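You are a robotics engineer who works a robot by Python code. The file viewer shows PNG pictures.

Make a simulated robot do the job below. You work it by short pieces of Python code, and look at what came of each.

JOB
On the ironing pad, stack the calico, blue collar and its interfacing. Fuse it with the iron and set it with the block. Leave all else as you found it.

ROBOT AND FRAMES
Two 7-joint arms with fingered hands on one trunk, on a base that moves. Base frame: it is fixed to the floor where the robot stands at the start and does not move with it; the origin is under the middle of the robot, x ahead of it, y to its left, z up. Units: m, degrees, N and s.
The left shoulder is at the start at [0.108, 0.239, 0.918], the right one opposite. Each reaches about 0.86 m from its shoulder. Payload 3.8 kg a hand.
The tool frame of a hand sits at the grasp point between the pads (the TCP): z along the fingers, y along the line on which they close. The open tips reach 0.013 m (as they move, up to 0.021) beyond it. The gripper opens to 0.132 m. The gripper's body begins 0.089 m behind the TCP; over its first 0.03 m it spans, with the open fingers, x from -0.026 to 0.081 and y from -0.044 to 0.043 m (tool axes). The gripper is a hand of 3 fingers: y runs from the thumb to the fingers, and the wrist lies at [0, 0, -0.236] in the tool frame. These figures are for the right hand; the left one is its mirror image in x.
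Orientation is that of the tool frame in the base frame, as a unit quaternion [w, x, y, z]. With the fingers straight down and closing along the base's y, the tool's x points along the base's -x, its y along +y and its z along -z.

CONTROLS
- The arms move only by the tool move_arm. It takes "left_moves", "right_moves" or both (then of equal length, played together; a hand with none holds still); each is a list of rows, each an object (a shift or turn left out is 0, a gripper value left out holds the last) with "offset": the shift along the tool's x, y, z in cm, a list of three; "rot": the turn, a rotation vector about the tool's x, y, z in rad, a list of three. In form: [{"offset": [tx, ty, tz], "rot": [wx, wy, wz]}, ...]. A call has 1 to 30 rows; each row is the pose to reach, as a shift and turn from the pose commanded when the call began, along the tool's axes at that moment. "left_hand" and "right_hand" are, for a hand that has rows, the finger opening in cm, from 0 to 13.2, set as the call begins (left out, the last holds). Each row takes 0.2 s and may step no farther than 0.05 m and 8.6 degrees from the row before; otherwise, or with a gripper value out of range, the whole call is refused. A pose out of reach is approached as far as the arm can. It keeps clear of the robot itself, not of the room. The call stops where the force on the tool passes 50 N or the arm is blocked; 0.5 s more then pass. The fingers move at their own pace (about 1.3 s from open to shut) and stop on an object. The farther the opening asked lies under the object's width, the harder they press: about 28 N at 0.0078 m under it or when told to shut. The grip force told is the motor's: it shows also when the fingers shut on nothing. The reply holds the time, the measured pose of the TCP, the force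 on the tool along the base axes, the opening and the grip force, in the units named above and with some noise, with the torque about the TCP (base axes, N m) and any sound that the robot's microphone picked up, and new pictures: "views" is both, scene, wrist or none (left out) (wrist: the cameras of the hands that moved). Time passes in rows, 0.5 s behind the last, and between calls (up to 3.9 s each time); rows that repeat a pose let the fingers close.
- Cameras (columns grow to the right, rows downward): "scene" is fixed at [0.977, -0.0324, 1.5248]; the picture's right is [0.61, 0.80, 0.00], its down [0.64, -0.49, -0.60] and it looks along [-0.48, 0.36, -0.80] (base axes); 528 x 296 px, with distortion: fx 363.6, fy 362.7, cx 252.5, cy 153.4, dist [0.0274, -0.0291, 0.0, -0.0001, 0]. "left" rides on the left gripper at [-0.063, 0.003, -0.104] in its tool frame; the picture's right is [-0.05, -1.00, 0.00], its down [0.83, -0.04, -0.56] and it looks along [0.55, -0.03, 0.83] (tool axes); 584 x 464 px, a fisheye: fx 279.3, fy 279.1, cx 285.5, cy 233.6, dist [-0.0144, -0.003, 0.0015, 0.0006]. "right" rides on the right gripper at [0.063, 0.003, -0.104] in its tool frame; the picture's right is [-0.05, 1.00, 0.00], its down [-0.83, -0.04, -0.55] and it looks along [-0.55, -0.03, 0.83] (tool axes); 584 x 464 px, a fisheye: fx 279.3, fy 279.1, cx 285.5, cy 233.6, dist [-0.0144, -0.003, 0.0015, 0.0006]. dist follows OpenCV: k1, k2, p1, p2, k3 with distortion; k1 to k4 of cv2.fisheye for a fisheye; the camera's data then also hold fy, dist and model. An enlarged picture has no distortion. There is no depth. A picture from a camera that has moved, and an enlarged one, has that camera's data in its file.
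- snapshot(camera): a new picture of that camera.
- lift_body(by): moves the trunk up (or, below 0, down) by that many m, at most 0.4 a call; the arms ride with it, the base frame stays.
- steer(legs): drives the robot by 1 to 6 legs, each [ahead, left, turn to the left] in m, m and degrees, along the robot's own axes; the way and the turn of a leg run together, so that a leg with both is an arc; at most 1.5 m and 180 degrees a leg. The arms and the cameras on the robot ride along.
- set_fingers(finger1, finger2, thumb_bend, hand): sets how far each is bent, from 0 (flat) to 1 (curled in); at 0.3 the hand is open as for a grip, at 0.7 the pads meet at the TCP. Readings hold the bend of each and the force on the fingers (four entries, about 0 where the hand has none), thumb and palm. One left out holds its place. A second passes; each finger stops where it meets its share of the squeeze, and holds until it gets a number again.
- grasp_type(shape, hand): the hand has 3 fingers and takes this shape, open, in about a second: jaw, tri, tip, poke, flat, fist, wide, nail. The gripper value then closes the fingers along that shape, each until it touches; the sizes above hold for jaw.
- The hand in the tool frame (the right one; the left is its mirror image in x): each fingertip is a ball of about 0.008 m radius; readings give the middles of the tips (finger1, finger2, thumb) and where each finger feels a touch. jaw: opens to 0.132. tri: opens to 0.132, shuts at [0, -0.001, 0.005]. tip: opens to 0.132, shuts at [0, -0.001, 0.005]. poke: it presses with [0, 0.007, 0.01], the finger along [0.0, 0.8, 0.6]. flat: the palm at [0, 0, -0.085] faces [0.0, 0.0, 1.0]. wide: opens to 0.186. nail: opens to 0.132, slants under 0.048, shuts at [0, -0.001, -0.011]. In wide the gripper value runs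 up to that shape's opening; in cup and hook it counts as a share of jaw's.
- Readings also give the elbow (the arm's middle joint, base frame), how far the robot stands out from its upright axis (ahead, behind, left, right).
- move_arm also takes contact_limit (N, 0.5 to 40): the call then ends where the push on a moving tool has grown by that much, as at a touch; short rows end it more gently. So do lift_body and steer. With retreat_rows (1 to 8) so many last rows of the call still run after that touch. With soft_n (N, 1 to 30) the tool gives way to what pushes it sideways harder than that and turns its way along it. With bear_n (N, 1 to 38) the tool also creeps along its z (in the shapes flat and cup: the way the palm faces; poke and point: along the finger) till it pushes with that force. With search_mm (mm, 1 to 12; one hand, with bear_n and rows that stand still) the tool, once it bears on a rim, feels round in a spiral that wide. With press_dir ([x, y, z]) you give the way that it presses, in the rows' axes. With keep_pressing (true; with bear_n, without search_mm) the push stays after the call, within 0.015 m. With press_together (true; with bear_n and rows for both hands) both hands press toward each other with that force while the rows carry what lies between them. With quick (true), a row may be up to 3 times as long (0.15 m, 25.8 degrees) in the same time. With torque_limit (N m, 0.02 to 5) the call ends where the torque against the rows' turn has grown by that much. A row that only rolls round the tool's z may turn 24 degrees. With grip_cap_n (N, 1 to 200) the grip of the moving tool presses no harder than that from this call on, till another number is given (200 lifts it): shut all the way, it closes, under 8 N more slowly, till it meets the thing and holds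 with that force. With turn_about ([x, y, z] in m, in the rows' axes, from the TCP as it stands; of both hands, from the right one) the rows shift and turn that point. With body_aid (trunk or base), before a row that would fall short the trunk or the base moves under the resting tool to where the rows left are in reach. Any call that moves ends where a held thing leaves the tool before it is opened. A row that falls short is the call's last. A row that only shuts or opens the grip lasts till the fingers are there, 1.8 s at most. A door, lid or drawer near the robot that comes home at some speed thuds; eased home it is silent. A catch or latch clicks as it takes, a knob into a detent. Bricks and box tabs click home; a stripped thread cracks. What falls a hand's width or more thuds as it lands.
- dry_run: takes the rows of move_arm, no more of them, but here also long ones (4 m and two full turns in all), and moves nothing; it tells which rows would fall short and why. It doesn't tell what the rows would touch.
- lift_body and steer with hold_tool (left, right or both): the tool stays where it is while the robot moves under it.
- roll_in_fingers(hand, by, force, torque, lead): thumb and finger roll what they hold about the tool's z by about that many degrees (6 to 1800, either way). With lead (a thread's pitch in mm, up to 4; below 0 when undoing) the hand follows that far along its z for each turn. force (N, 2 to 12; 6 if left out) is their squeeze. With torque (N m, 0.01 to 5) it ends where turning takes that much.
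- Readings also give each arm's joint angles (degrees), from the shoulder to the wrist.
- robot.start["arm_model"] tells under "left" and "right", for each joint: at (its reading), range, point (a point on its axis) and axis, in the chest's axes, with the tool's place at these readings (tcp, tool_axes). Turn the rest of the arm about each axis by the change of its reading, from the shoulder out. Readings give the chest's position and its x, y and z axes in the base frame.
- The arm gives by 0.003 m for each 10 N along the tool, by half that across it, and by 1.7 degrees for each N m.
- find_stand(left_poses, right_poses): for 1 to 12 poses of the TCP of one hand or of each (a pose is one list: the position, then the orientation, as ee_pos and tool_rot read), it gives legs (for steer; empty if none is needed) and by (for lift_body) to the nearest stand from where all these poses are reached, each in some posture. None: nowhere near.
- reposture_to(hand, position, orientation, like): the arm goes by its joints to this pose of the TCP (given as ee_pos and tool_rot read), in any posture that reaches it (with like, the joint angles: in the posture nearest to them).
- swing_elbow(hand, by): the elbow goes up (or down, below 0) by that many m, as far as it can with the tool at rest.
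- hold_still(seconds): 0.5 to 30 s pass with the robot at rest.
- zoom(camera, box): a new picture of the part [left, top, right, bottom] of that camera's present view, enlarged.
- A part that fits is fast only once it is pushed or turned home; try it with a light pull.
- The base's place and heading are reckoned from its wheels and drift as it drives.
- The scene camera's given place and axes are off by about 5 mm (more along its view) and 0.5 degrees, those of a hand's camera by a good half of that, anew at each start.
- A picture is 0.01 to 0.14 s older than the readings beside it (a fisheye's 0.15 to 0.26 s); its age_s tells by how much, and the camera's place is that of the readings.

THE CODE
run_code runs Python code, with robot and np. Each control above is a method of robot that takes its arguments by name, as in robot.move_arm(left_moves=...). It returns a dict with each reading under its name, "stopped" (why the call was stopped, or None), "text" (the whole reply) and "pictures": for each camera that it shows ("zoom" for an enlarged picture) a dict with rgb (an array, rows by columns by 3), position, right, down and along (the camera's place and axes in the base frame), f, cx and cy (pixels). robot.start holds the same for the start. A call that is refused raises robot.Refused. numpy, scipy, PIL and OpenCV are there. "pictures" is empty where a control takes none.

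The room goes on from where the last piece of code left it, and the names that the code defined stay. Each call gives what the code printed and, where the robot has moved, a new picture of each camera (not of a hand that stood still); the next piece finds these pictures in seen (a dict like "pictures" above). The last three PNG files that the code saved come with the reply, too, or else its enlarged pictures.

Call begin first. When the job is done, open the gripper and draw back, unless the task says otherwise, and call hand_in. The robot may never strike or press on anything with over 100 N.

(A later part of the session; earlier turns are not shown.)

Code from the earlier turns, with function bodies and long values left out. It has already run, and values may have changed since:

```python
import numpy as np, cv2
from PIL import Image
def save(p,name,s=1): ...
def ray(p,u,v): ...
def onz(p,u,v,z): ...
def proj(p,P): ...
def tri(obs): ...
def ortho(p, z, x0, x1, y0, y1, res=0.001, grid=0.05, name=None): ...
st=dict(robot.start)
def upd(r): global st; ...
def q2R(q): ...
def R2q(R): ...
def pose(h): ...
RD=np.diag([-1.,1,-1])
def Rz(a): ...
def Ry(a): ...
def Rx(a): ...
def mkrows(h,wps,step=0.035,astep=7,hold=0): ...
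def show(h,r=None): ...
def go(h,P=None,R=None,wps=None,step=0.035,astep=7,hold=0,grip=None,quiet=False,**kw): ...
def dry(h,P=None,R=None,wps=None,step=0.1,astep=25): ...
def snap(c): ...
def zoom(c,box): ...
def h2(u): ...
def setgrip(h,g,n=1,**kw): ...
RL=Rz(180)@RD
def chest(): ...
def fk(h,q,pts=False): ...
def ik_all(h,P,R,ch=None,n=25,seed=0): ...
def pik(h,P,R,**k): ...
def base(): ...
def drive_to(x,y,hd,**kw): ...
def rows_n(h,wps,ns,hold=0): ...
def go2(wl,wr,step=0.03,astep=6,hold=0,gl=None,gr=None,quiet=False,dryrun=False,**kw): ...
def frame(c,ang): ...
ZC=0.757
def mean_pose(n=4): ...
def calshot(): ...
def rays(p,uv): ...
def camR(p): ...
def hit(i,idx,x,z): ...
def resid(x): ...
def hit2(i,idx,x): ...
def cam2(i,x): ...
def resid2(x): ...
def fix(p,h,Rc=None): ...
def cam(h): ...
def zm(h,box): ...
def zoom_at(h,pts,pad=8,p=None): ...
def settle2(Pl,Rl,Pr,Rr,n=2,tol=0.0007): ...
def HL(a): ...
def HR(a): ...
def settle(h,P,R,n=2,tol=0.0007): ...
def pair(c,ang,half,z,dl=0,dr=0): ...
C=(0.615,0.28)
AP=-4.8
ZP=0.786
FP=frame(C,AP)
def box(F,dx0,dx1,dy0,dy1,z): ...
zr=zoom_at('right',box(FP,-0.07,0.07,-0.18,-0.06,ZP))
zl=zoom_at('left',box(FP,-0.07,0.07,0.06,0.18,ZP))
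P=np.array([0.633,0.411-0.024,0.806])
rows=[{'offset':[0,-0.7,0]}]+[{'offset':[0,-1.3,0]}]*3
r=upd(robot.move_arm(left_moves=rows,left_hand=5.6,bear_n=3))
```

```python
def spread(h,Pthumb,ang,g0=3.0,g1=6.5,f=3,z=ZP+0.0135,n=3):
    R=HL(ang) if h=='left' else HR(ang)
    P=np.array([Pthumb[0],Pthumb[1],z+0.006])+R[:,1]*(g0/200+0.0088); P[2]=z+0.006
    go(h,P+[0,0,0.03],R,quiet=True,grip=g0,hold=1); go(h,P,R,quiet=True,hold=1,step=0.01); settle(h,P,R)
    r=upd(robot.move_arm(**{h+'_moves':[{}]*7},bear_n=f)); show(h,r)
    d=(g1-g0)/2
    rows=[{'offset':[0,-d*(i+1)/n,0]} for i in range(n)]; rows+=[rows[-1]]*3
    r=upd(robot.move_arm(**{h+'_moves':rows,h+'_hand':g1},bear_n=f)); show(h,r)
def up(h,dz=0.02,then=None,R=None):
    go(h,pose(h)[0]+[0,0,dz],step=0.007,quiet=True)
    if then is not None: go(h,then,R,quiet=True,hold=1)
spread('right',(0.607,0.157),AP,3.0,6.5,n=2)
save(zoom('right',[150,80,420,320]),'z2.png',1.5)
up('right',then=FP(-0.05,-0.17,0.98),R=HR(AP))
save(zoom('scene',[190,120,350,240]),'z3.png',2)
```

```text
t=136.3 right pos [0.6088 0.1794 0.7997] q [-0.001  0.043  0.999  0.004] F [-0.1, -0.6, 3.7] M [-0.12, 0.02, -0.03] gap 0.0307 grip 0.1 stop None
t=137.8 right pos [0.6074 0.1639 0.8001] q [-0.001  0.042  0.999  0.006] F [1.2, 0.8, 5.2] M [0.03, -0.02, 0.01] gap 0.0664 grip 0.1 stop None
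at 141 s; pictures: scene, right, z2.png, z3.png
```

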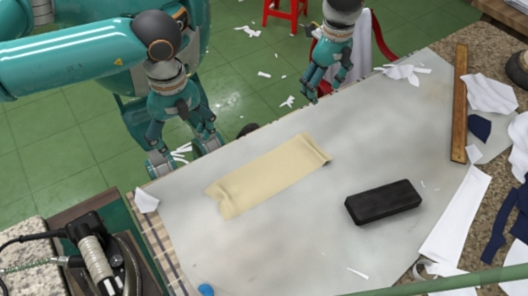

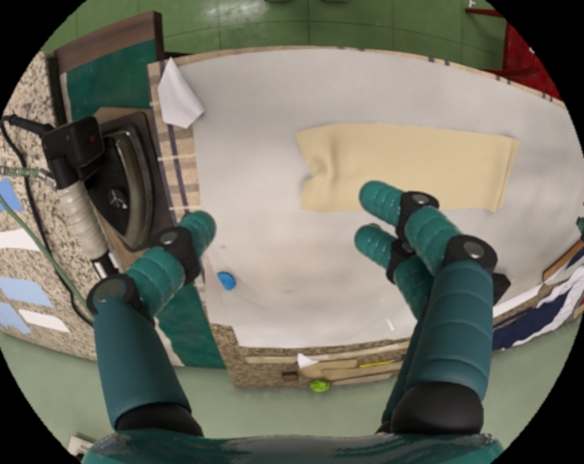

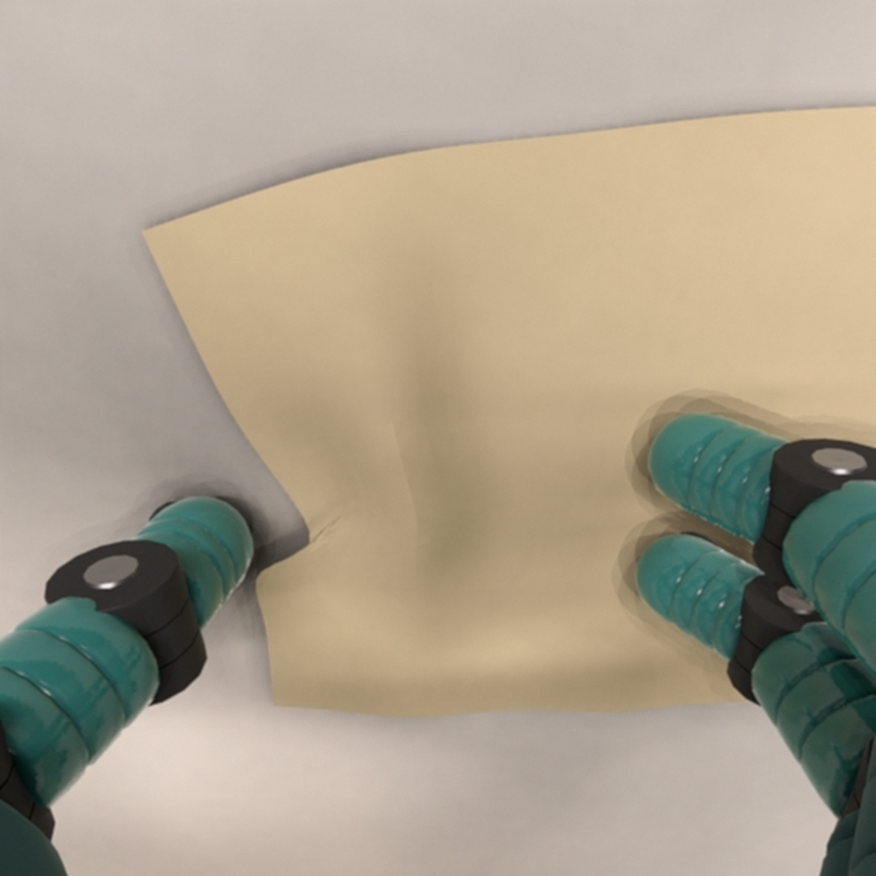

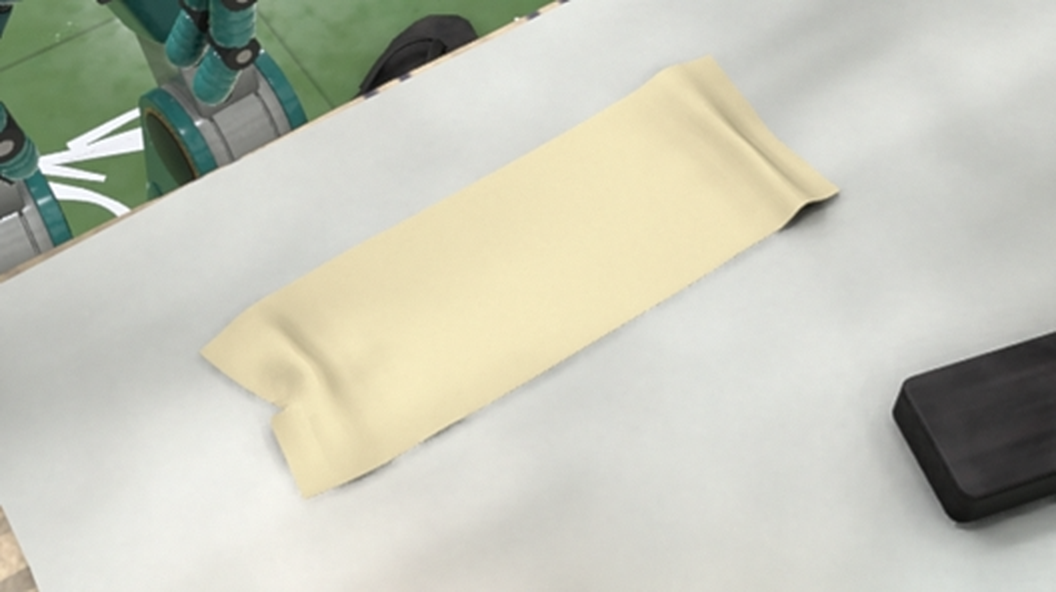

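```python
def look(z=1.0,dx=0.0,half=0.13):
    go2([(FP(dx,half,z),HL(AP))],[(FP(dx,-half,z),HR(AP))],gl=13,gr=13,hold=4,quiet=True)
def orthoF(p,F,z,dx0,dx1,dy0,dy1,res=0.0003,grid=0.01,name=None):
    xs=np.arange(dx1,dx0,-res); ys=np.arange(dy1,dy0,-res); X,Y=np.meshgrid(xs,ys,indexing='ij')
    o=F(0,0,z); ex=F(1,0,z)-o; ey=F(0,1,z)-o
    uv=proj(p,o+X[...,None]*ex+Y[...,None]*ey).astype(np.float32)
    raw=np.ascontiguousarray(cv2.remap(p['rgb'],uv[...,0],uv[...,1],cv2.INTER_CUBIC)); im=raw.copy()
    if grid:
        ov=im.copy(); gx=np.arange(np.ceil(dx0/grid)*grid,dx1,grid); gy=np.arange(np.ceil(dy0/grid)*grid,dy1,grid)
        for x in gx: r=int(round((dx1-x)/res)); cv2.line(ov,(0,r),(im.shape[1],r),(0,120,0),1)
        for y in gy: c=int(round((dy1-y)/res)); cv2.line(ov,(c,0),(c,im.shape[0]),(0,120,0),1)
        im=cv2.addWeighted(im,0.82,ov,0.18,0)
        for x in gx: cv2.putText(im,'%d'%round(x*1000),(2,int(round((dx1-x)/res))+4),0,0.35,(255,0,0),1)
        for y in gy: cv2.putText(im,'%d'%round(y*1000),(int(round((dy1-y)/res))-12,10),0,0.33,(255,0,0),1)
    if name: Image.fromarray(im).save(name)
    return im,raw
def both_ortho(F,z,name,dx=0.075,dy=0.19,res=0.00025,split=0.0):
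    zl=zoom_at('left',box(F,-dx,dx,split,dy,z),pad=4); zr=zoom_at('right',box(F,-dx,dx,-dy,split,z),pad=4)
    a,ra=orthoF(zl,F,z,-dx,dx,-dy,dy,res); b,rb=orthoF(zr,F,z,-dx,dx,-dy,dy,res)
    c=int(round((dy-split)/res)); a[:,c:]=b[:,c:]; ra[:,c:]=rb[:,c:]
    Image.fromarray(a).save(name); return ra,zl,zr
look(0.98,0.02,0.11)
_=both_ortho(FP,ZP,'o1.png')
```

```text
at 142 s; pictures: scene, right, left, o1.png
```

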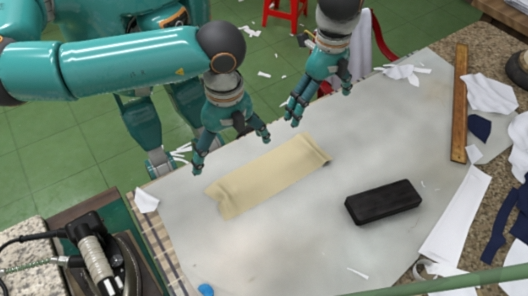

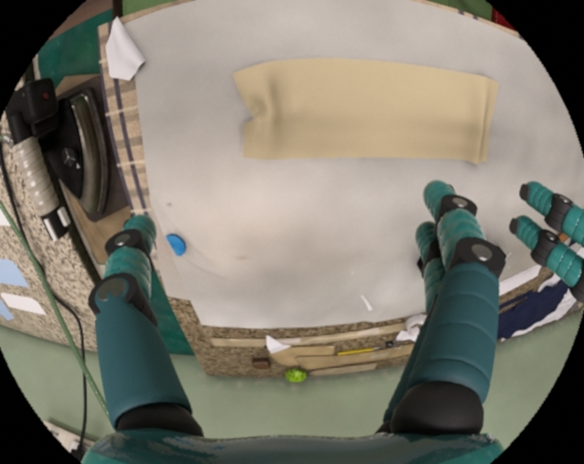

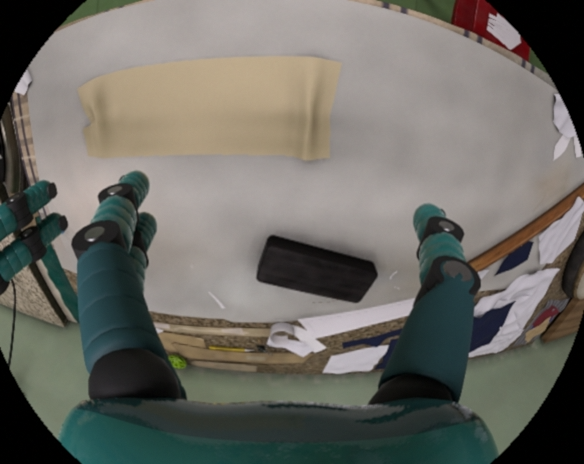

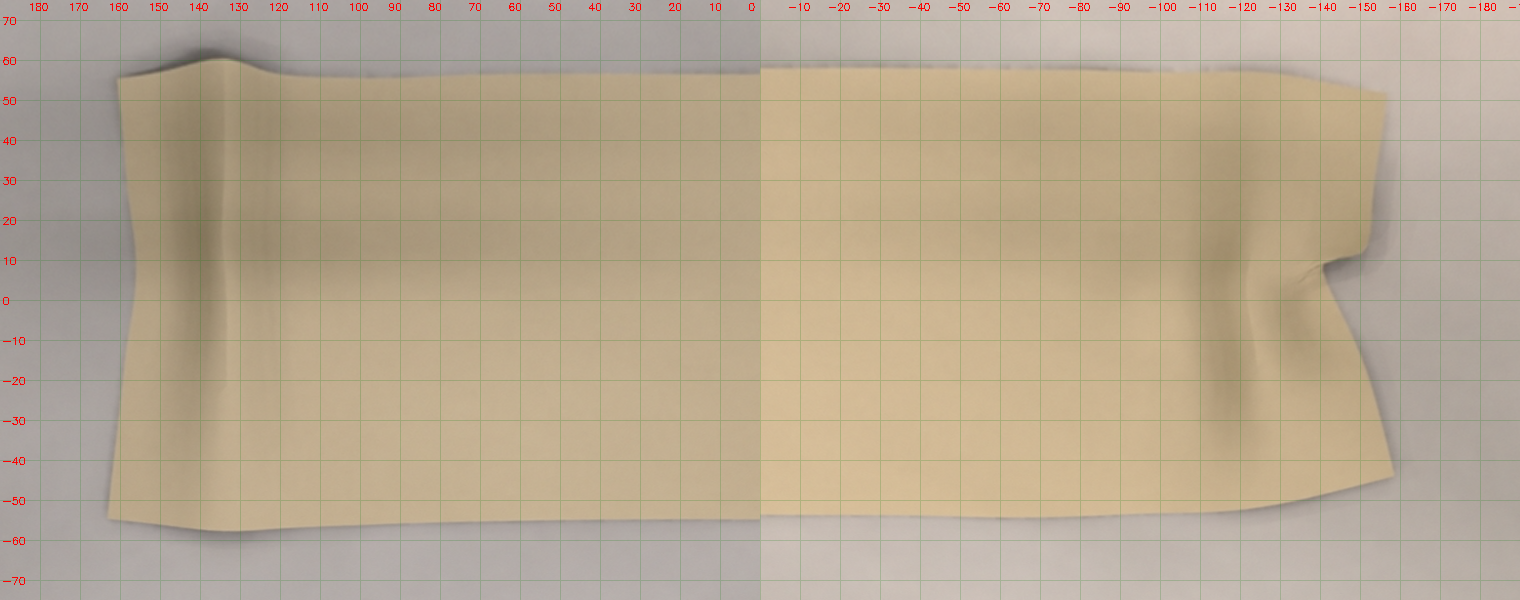

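```python
def press_at(h,P,R,g,f=3,z=ZP+0.0135):
    P=np.array([P[0],P[1],z+0.006])
    go(h,P+[0,0,0.035],R,quiet=True,grip=g,hold=1); go(h,P,R,quiet=True,hold=1,step=0.01); settle(h,P,R)
    r=upd(robot.move_arm(**{h+'_moves':[{}]*7},bear_n=f)); show(h,r)
go('left',FP(0,0.2,0.95),HL(AP),quiet=True,grip=3)
press_at('right',FP(0.004,-0.141,0),HR(AP+90),4.0)
save(zoom('right',[150,80,420,320]),'z1.png',1.2)
r=upd(robot.move_arm(right_moves=[{'offset':[0.2,0,0]},{'offset':[0.4,0,0]}]+[{'offset':[0.5,0,0]}]*3,right_hand=6.0,bear_n=3)); show('right',r)
save(zoom('right',[150,80,420,320]),'z2.png',1.2)
up('right',0.03)
look(0.98,0.02,0.11)
_=both_ortho(FP,ZP,'o1.png')
```

```text
t=150.0 right pos [0.6068 0.1401 0.7992] q [ 0.001 -0.68   0.734  0.004] F [0.0, 0.3, 4.2] M [-0.04, -0.02, -0.02] gap 0.0406 grip 0.1 stop None
t=151.5 right pos [0.6053 0.1347 0.7977] q [ 0.    -0.679  0.734  0.005] F [0.8, -1.5, -0.8] M [-0.02, -0.01, 0.02] gap 0.0301 grip 4.6 stop None
at 157 s; pictures: scene, z1.png, z2.png, o1.png
```

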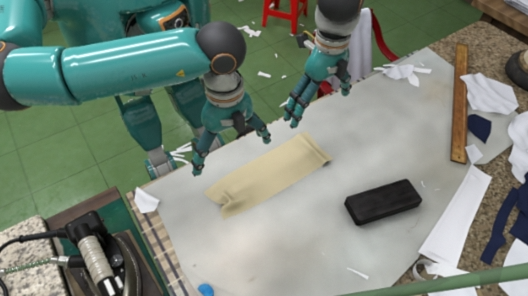

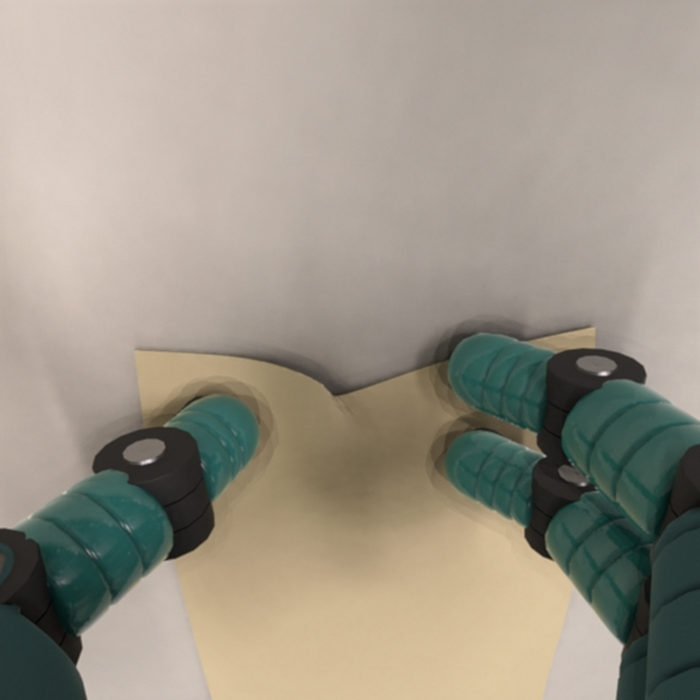

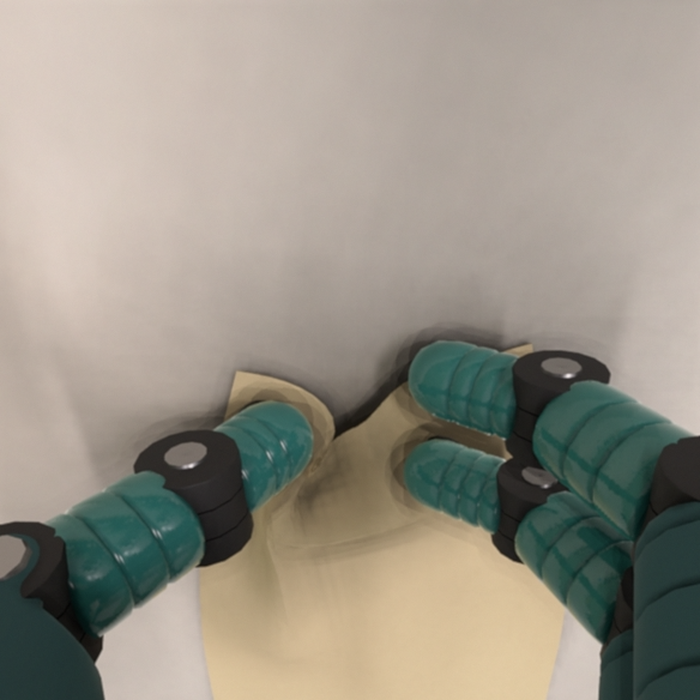

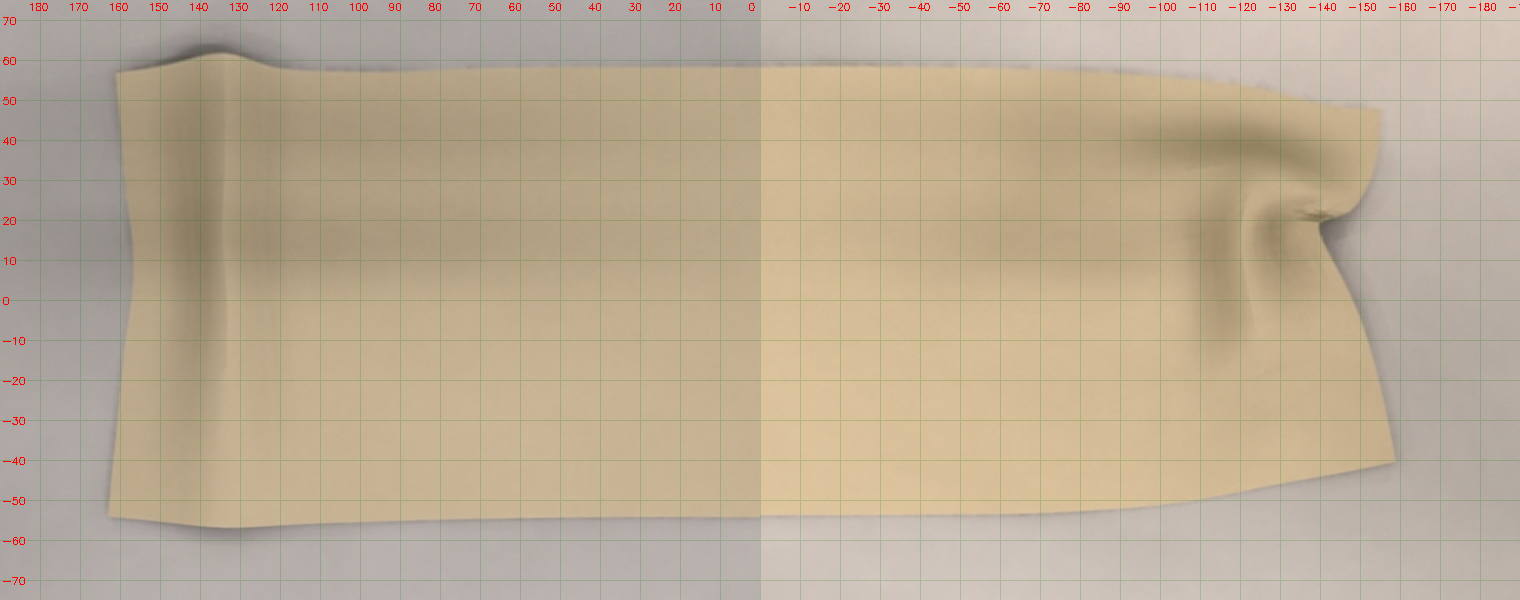

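```python
def tipR(h,ang,tilt=10):
    return Rz(ang)@Rx(-tilt)@RL if h=='left' else Rz(ang)@Rx(tilt)@RD
def thumb_to(h,R,Pxy,zsurf,clear):
    t=np.array(st[h+'_fingertips'][2]); return np.array([Pxy[0],Pxy[1],zsurf+0.0088+clear])-R@t
def stroke(h,P0,P1,R,f=2,zs=ZP,step=0.006,verbose=True):
    a=thumb_to(h,R,P0,zs,0.005)
    go(h,a+[0,0,0.025],R,quiet=True); go(h,a,R,quiet=True,hold=1,step=0.01); settle(h,a,R,n=1)
    r=upd(robot.move_arm(**{h+'_moves':[{}]*6},bear_n=f))
    if verbose: show(h,r)
    p,Rn=pose(h); d=np.array([P1[0]-P0[0],P1[1]-P0[1],0])
    r=go(h,p+d,Rn,step=step,bear_n=f,press_dir=[float(v) for v in Rn.T@np.array([0,0,-1.])],quiet=not verbose)
    up(h,0.025)
def hold_down(h,P,R,f=4,g=1.0,zs=ZP):
    P=np.array([P[0],P[1],zs+0.0195])
    go(h,P+[0,0,0.035],R,quiet=True,grip=g,hold=3); go(h,P,R,quiet=True,hold=1,step=0.01); settle(h,P,R,n=1)
    r=upd(robot.move_arm(**{h+'_moves':[{}]*7},bear_n=f,keep_pressing=True)); show(h,r)
go2([(FP(0,0.06,0.87),HL(AP))],[(FP(0,-0.15,0.87),tipR('right',AP))],gl=1,gr=2.0,hold=3,quiet=True)
hold_down('left',FP(0,0.06,0),Rz(AP)@RL)
Rt=tipR('right',AP)
stroke('right',FP(-0.02,-0.135,0),FP(-0.04,-0.165,0),Rt)
save(zoom('scene',[190,120,350,240]),'z1.png',2)
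stroke('right',FP(0.038,-0.142,0),FP(0.056,-0.168,0),Rt)
go('right',FP(0.02,-0.12,0.95),HR(AP),quiet=True,grip=8,hold=2)
zr=zoom_at('right',box(FP,-0.075,0.075,-0.19,-0.03,ZP),pad=4); _=orthoF(zr,FP,ZP,-0.075,0.075,-0.19,-0.03,0.0002,name='o1.png')
save(zoom('scene',[190,120,350,240]),'z2.png',2)
```

```text
t=163.9 left pos [0.6204 0.339  0.7999] q [ 0.     0.999 -0.042 -0.003] F [-1.2, 0.7, 6.0] M [0.06, 0.02, 0.01] gap 0.0112 grip 0.0 stop None
t=168.1 right pos [0.5864 0.1678 0.8029] q [0.003 0.043 0.995 0.089] F [0.6, -1.1, 1.8] M [-0.03, -0.02, -0.01] gap 0.0201 grip 0.0 stop None
t=170.1 right pos [0.5628 0.1402 0.8039] q [0.006 0.042 0.995 0.086] F [0.2, 0.8, 3.6] M [-0.05, -0.02, 0.02] gap 0.0195 grip 0.1 stop None
t=175.0 right pos [0.6423 0.154  0.8036] q [0.005 0.043 0.995 0.085] F [-0.5, -0.4, 2.8] M [-0.04, 0.0, -0.01] gap 0.0198 grip 0.1 stop None
t=176.8 right pos [0.6585 0.1261 0.8032] q [0.005 0.043 0.995 0.086] F [-0.8, 2.0, 3.0] M [-0.05, 0.04, 0.02] gap 0.0204 grip 0.0 stop None
at 180 s; pictures: scene, right, left, z1.png, o1.png, z2.png
```

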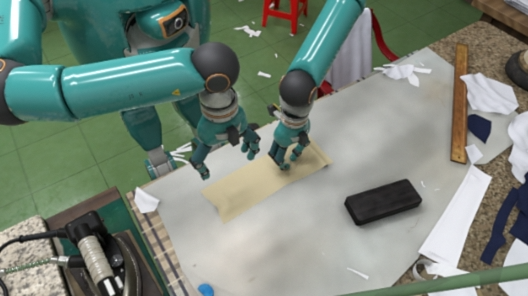

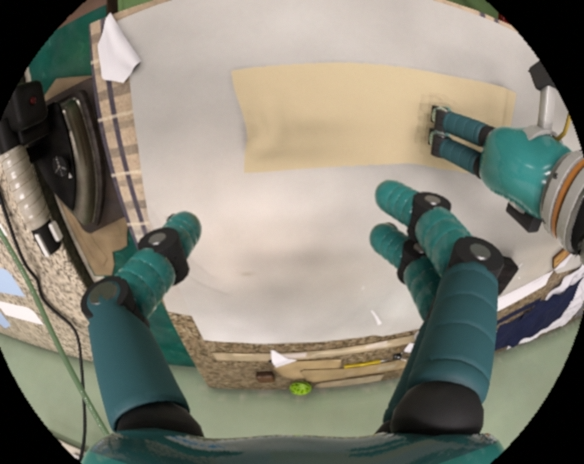

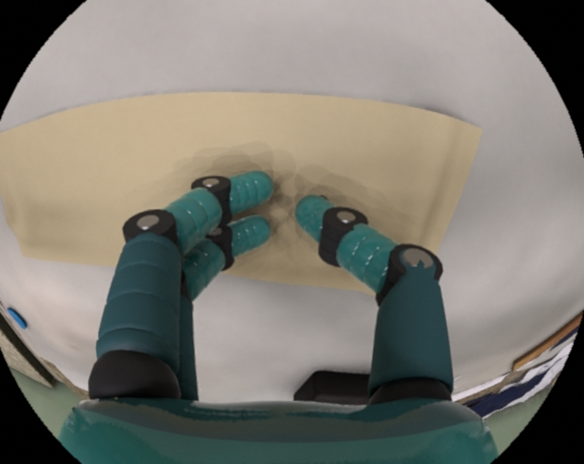

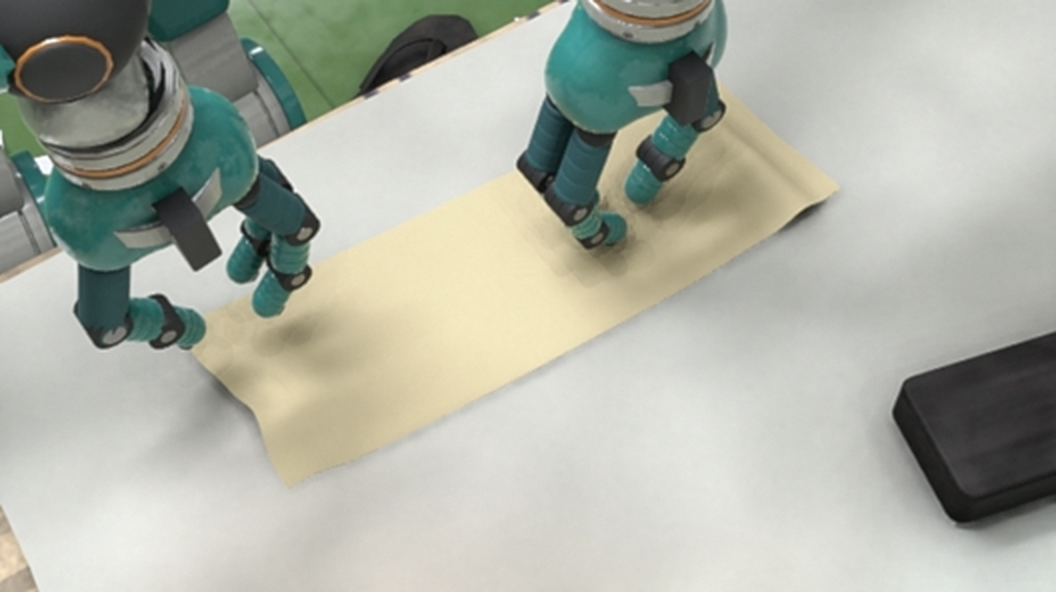

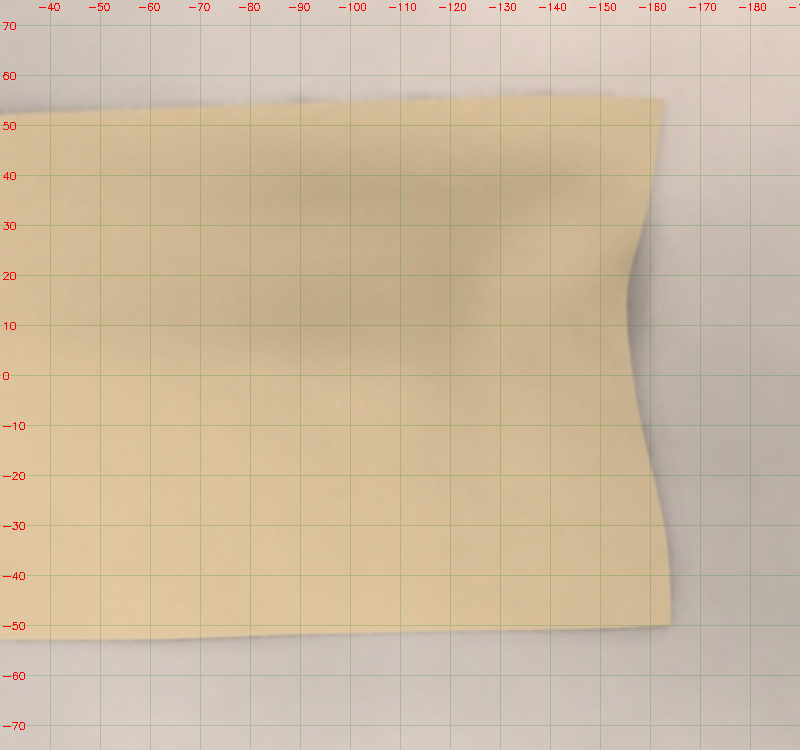

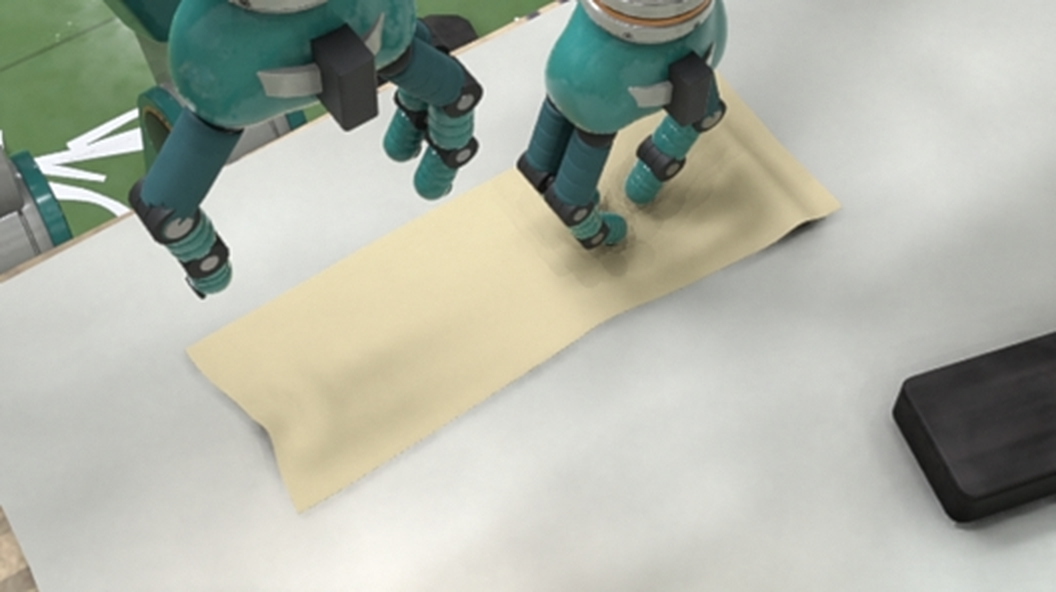

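```python
up('left',0.04)
go2([(FP(0,0.15,0.87),tipR('left',AP))],[(FP(0,-0.09,0.87),HR(AP))],gl=2,gr=1.0,hold=3,quiet=True)
hold_down('right',FP(0.002,-0.09,0),Rz(AP)@RD)
Rt=tipR('left',AP)
stroke('left',FP(0.012,0.148,0),FP(0.012,0.18,0),Rt)
up('right',0.04)
look(0.98,0.02,0.11)
_=both_ortho(FP,ZP,'o1.png')
save(zoom('scene',[190,120,350,240]),'z2.png',2)
```

```text
t=187.3 right pos [0.6097 0.1928 0.7994] q [0.001 0.042 0.999 0.   ] F [-0.5, -0.1, 5.1] M [-0.04, 0.01, 0.03] gap 0.011 grip 0.1 stop None
t=191.8 left pos [0.6376 0.4072 0.8029] q [ 0.088  0.995 -0.042 -0.001] F [0.7, 1.0, 1.7] M [0.05, -0.05, 0.05] gap 0.0207 grip 0.0 stop None
t=193.5 left pos [0.641  0.4383 0.8036] q [ 0.089  0.995 -0.042 -0.001] F [0.1, -0.7, 3.3] M [0.02, -0.02, -0.02] gap 0.02 grip 0.1 stop None
at 198 s; pictures: scene, right, left, o1.png, z2.png
```

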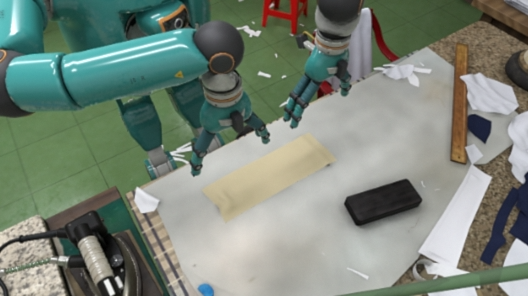

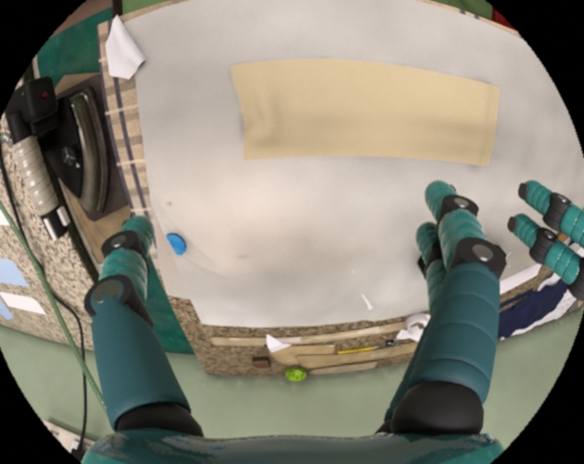

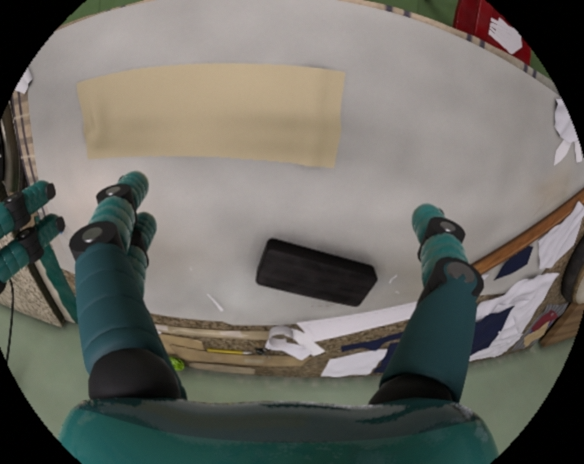

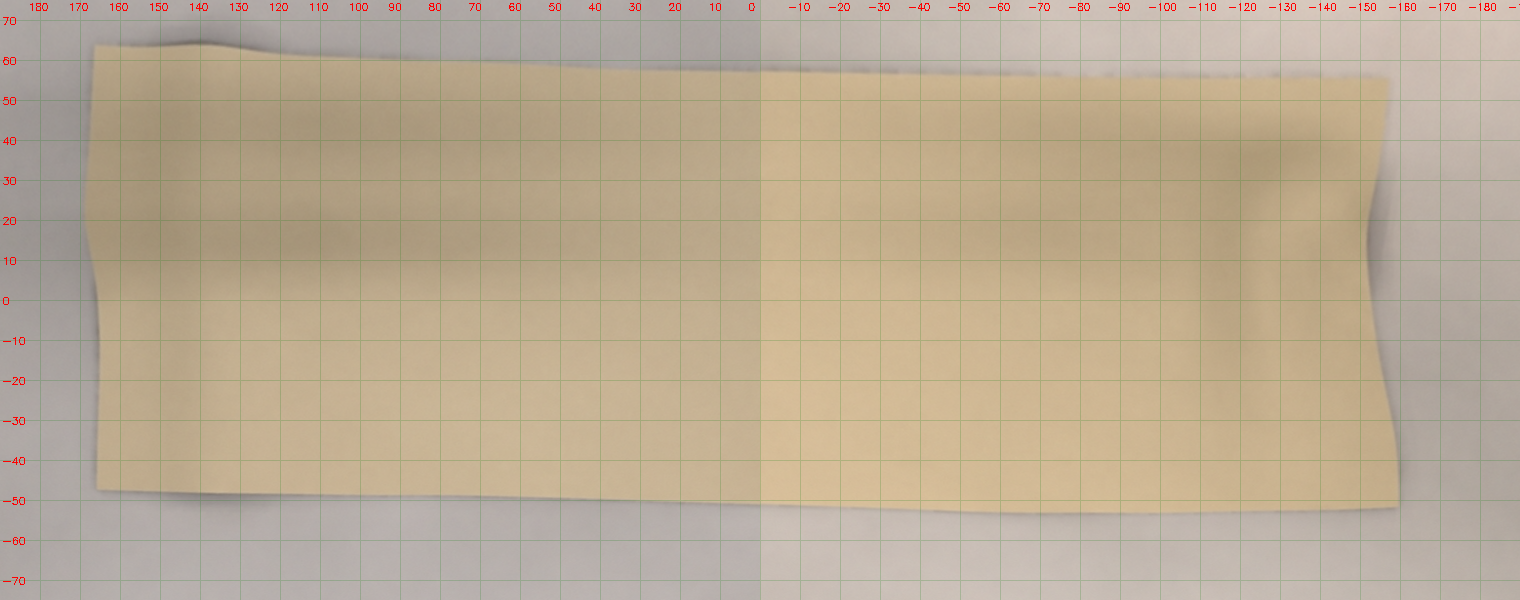

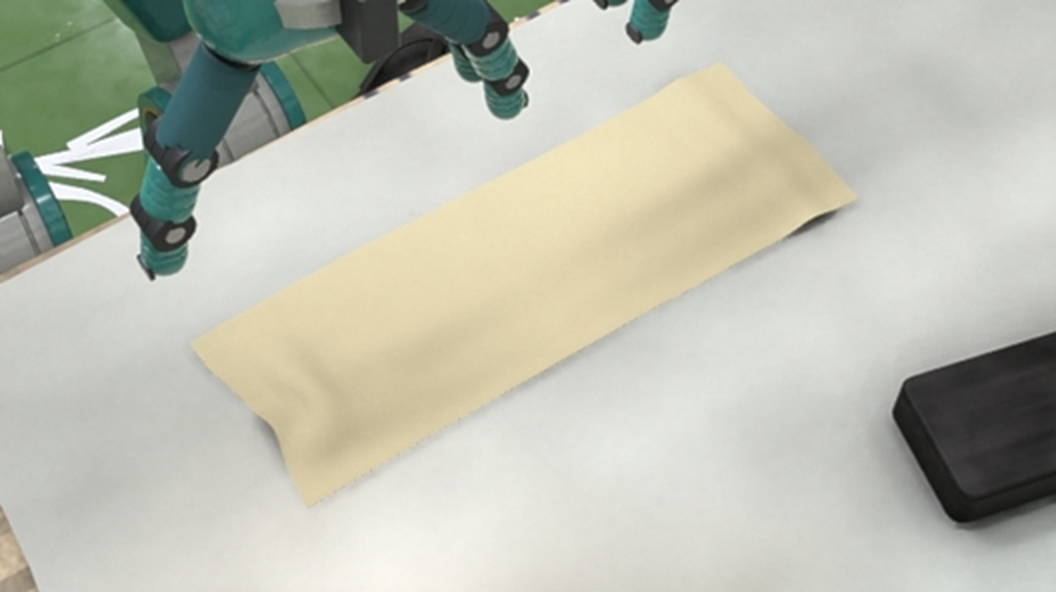

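```python
go2([(FP(0,0.09,0.87),HL(AP))],[(FP(0,-0.15,0.87),tipR('right',AP))],gl=1,gr=2.0,hold=3,quiet=True)
hold_down('left',FP(0.006,0.09,0),Rz(AP)@RL,f=6)
stroke('right',FP(0.012,-0.125,0),FP(0.011,-0.172,0),tipR('right',AP),f=1.5)
up('left',0.04)
go2([(FP(0,0.15,0.87),tipR('left',AP))],[(FP(0,-0.09,0.87),HR(AP))],gl=2,gr=1.0,hold=3,quiet=True)
hold_down('right',FP(0.02,-0.07,0),Rz(AP)@RD,f=6)
stroke('left',FP(0.048,0.145,0),FP(0.051,0.18,0),tipR('left',AP),f=1.5)
up('right',0.04)
look(0.98,0.02,0.11)
_=both_ortho(FP,ZP,'o1.png')
save(zoom('scene',[190,120,350,240]),'z2.png',2)
zl=zoom_at('left',box(FP,-0.07,0.07,-0.18,-0.1,ZP)); zr=zoom_at('right',box(FP,-0.07,0.07,0.1,0.18,ZP))
a=orthoF(zl,FP,ZP,-0.075,0.075,-0.19,-0.09,0.00025)[0]; b=orthoF(zr,FP,ZP,-0.075,0.075,0.09,0.19,0.00025)[0]
Image.fromarray(np.hstack([b,a])).save('o2.png')
```

```text
t=204.9 left pos [0.628  0.3709 0.7997] q [-0.003  0.999 -0.042  0.002] F [-0.7, 1.7, 4.7] M [0.03, 0.01, -0.01] gap 0.0102 grip 0.1 stop None
t=209.3 right pos [0.6193 0.1741 0.8046] q [0.006 0.042 0.995 0.085] F [0.4, 0.6, 0.2] M [-0.01, 0.03, -0.01] gap 0.0201 grip 0.0 stop None
t=211.4 right pos [0.6145 0.127  0.8018] q [0.006 0.042 0.995 0.085] F [-0.2, -0.2, 3.0] M [-0.04, 0.04, 0.02] gap 0.0212 grip 0.1 stop None
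t=220.1 right pos [0.6281 0.2083 0.7997] q [ 0.002  0.043  0.999 -0.001] F [-0.4, -0.6, 6.2] M [0.05, 0.0, -0.01] gap 0.0106 grip 0.1 stop None
t=224.7 left pos [0.6739 0.3999 0.803 ] q [ 0.086  0.995 -0.04  -0.002] F [1.0, 0.0, 1.6] M [0.06, 0.0, 0.01] gap 0.0205 grip 0.1 stop None
t=226.4 left pos [0.6797 0.4347 0.8036] q [ 0.086  0.995 -0.04  -0.002] F [0.2, -1.0, 2.7] M [0.03, -0.03, -0.04] gap 0.0206 grip 0.0 stop None
at 231 s; pictures: scene, o1.png, z2.png, o2.png
```

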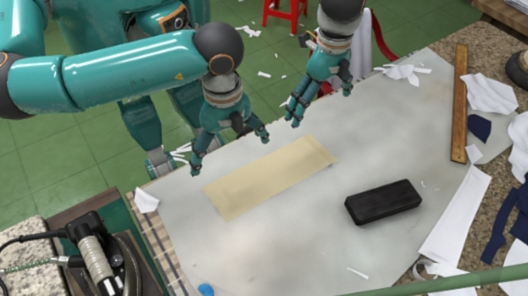

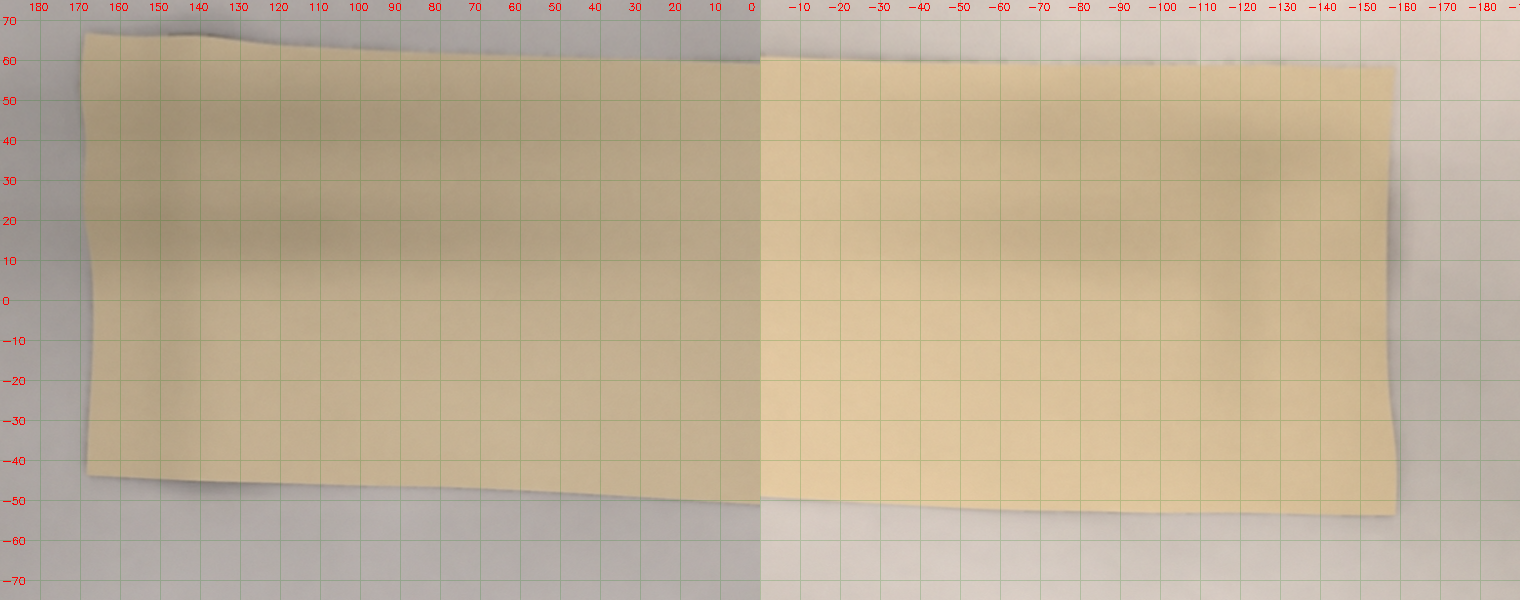

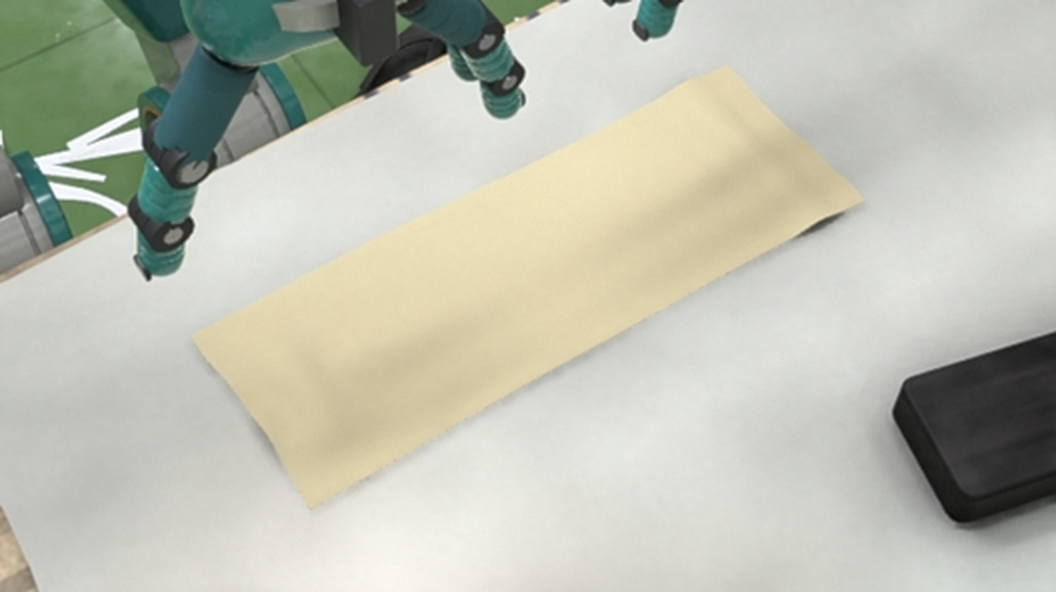

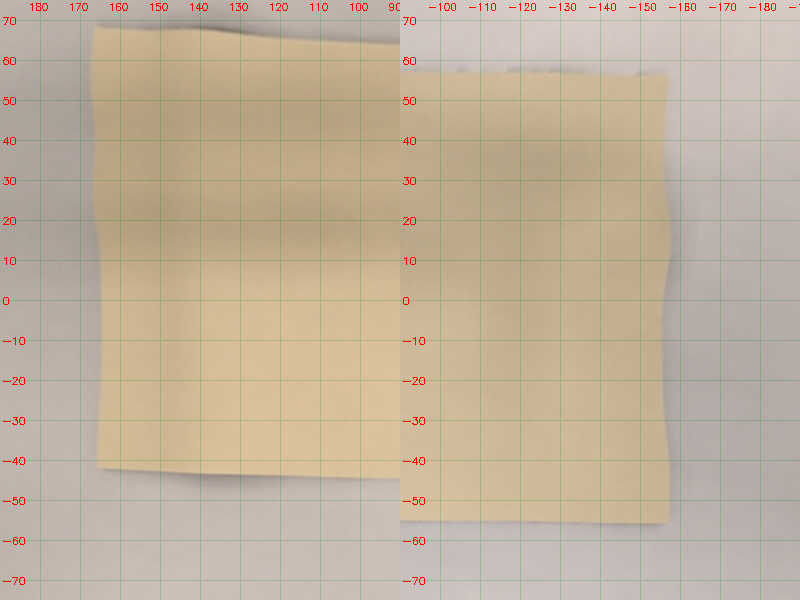

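```python
def rel(fw,lat,z):
    b=base(); return frame(b[:2],b[2])(fw,lat,z)
def carry_pose(fw=0.47,half=0.12,z=1.02,**kw):
    b=base(); go2([(rel(fw,half,z),HL(b[2]))],[(rel(fw,-half,z),HR(b[2]))],quiet=True,**kw)
carry_pose()
r=upd(robot.steer(legs=[[0,-0.735,0]])); print(st['robot x, y, heading'],st['stopped'])
FC=frame((0.5325,-0.5225),-5.0)
go2([(FC(0.02,0.10,0.95),HL(-5))],[(FC(0.02,-0.10,0.95),HR(-5))],hold=3,quiet=True)
_=both_ortho(FC,ZC,'o1.png',dx=0.06,dy=0.17)
```

```text
[0.0424, -0.459, -5.7] None
at 241 s; pictures: scene, right, left, o1.png
```

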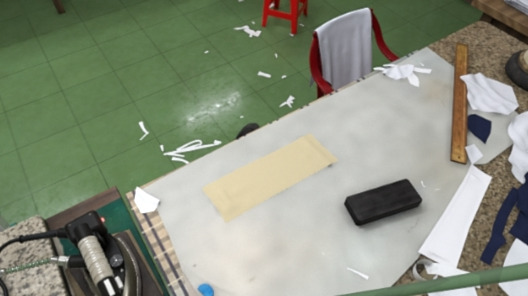

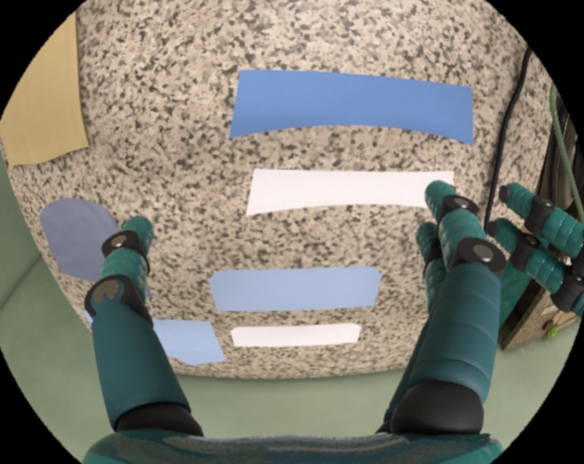

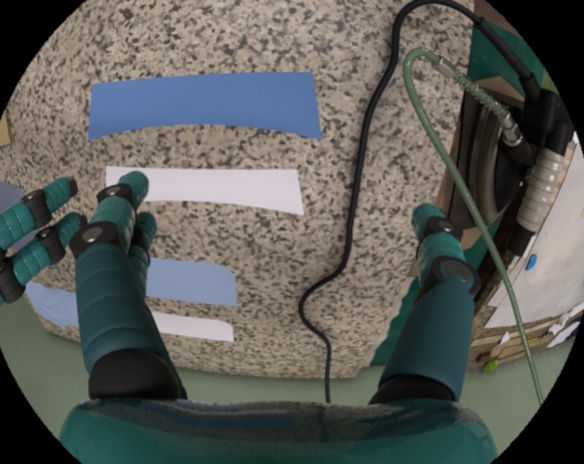

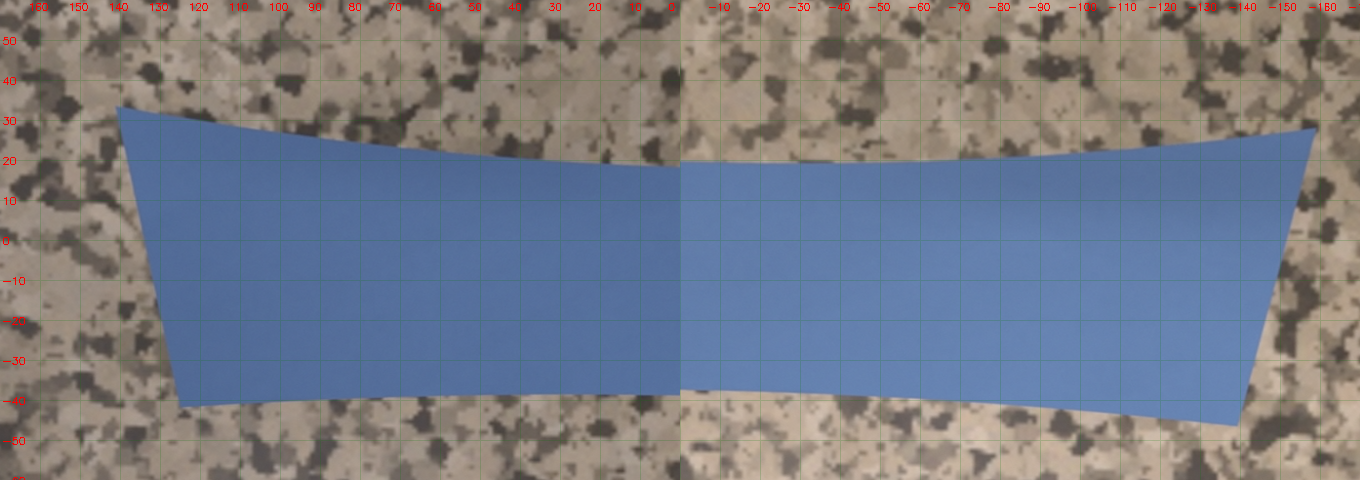

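```python
def mask_of(raw,kind):
    r=cv2.GaussianBlur(raw,(0,0),1).astype(float); R_,G_,B_=r[...,0],r[...,1],r[...,2]
    if kind=='blue': m=(B_-R_)>0.2*B_
    elif kind=='white': m=(np.abs(B_-G_)<0.06*G_)&(B_>0.88*R_)&(B_<1.08*R_)&(G_>135)
    elif kind=='calico': m=(R_-B_)>0.2*R_
    m=cv2.morphologyEx(m.astype(np.uint8),cv2.MORPH_OPEN,np.ones((5,5),np.uint8))
    n,lab,stt,_=cv2.connectedComponentsWithStats(m); k=1+np.argmax(stt[1:,4]); return (lab==k).astype(np.uint8)
def outline(m,dx,dy,res=0.00025):
    c=max(cv2.findContours(m,cv2.RETR_EXTERNAL,cv2.CHAIN_APPROX_NONE)[0],key=len)[:,0,:]
    return np.stack([dx-c[:,1]*res,dy-c[:,0]*res],1)
def corners(o):
    return np.array([o[np.argmax(o@d)] for d in([1,1],[-1,.8],[1,-1],[-1,-.8])]) # FL NL FR NR
def fitframe(F,Aang,cs):
    c=cs.mean(0); d=(cs[0]+cs[1]-cs[2]-cs[3])/2; a=Aang-np.degrees(np.arctan2(d[0],d[1])); C_=F(c[0],c[1],0)[:2]
    return C_,a
raw,_,_=both_ortho(FC,ZC,'o1.png',dx=0.06,dy=0.17)
o=outline(mask_of(raw,'blue'),0.06,0.17); cs=corners(o); print(np.round(cs*1000,1))
Cc,Ac=fitframe(FC,-5.0,cs); print(Cc,Ac); FC=frame(Cc,Ac)
def pinch(h,F,ang,dx,s,g0=2.8,g1=0.3,zs=ZC,f=4):
    sg=1 if h=='left' else -1; R=HL(ang) if h=='left' else HR(ang)
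    P=F(dx,sg*s,zs+0.018)
    go(h,P+[0,0,0.02],R,quiet=True,grip=g0,hold=1); go(h,P,R,quiet=True,hold=1,step=0.01); settle(h,P,R)
    r=upd(robot.move_arm(**{h+'_moves':[{}]*8},bear_n=f)); show(h,r)
    d=(g0-g1)/2+(0.3 if g1==0 else 0)
    rows=[{'offset':[0,d/2,0]}]+[{'offset':[0,d,0]}]*5
    r=upd(robot.move_arm(**{h+'_moves':rows,h+'_hand':g1},bear_n=f)); show(h,r); print(st[h+'_fingertips'])
TIL=0.4
go2([(FC(-0.002,0.106,0.83),HL(Ac))],[(FC(-0.002,-0.106,0.83),HR(Ac))],gl=2.8,gr=2.8,hold=3,quiet=True)
pinch('left',FC,Ac,-0.002,0.104)
save(zoom('left',[170,90,400,300]),'z1.png',1.5)
```

```text
[[  33.2  140.5]
 [ -41.5  124.8]
 [  28.  -158.5]
 [ -46.  -139. ]]
[ 0.52525978 -0.52995986] -5.992586341837207
t=247.8 left pos [ 0.5337 -0.4271  0.769 ] q [ 0.004  0.999 -0.053 -0.002] F [0.0, 0.5, 3.4] M [0.12, 0.02, 0.04] gap 0.0288 grip 0.1 stop None
t=249.5 left pos [ 0.5327 -0.4392  0.768 ] q [ 0.004  0.999 -0.053 -0.003] F [-0.3, 0.4, 1.2] M [-0.04, 0.0, 0.02] gap 0.0048 grip 12.5 stop None
[[-0.0116, 0.0057, 0.0027], [0.0122, 0.0066, 0.0038], [0.0003, -0.0055, 0.0007]]
at 250 s; pictures: scene, right, left, o1.png, z1.png
```

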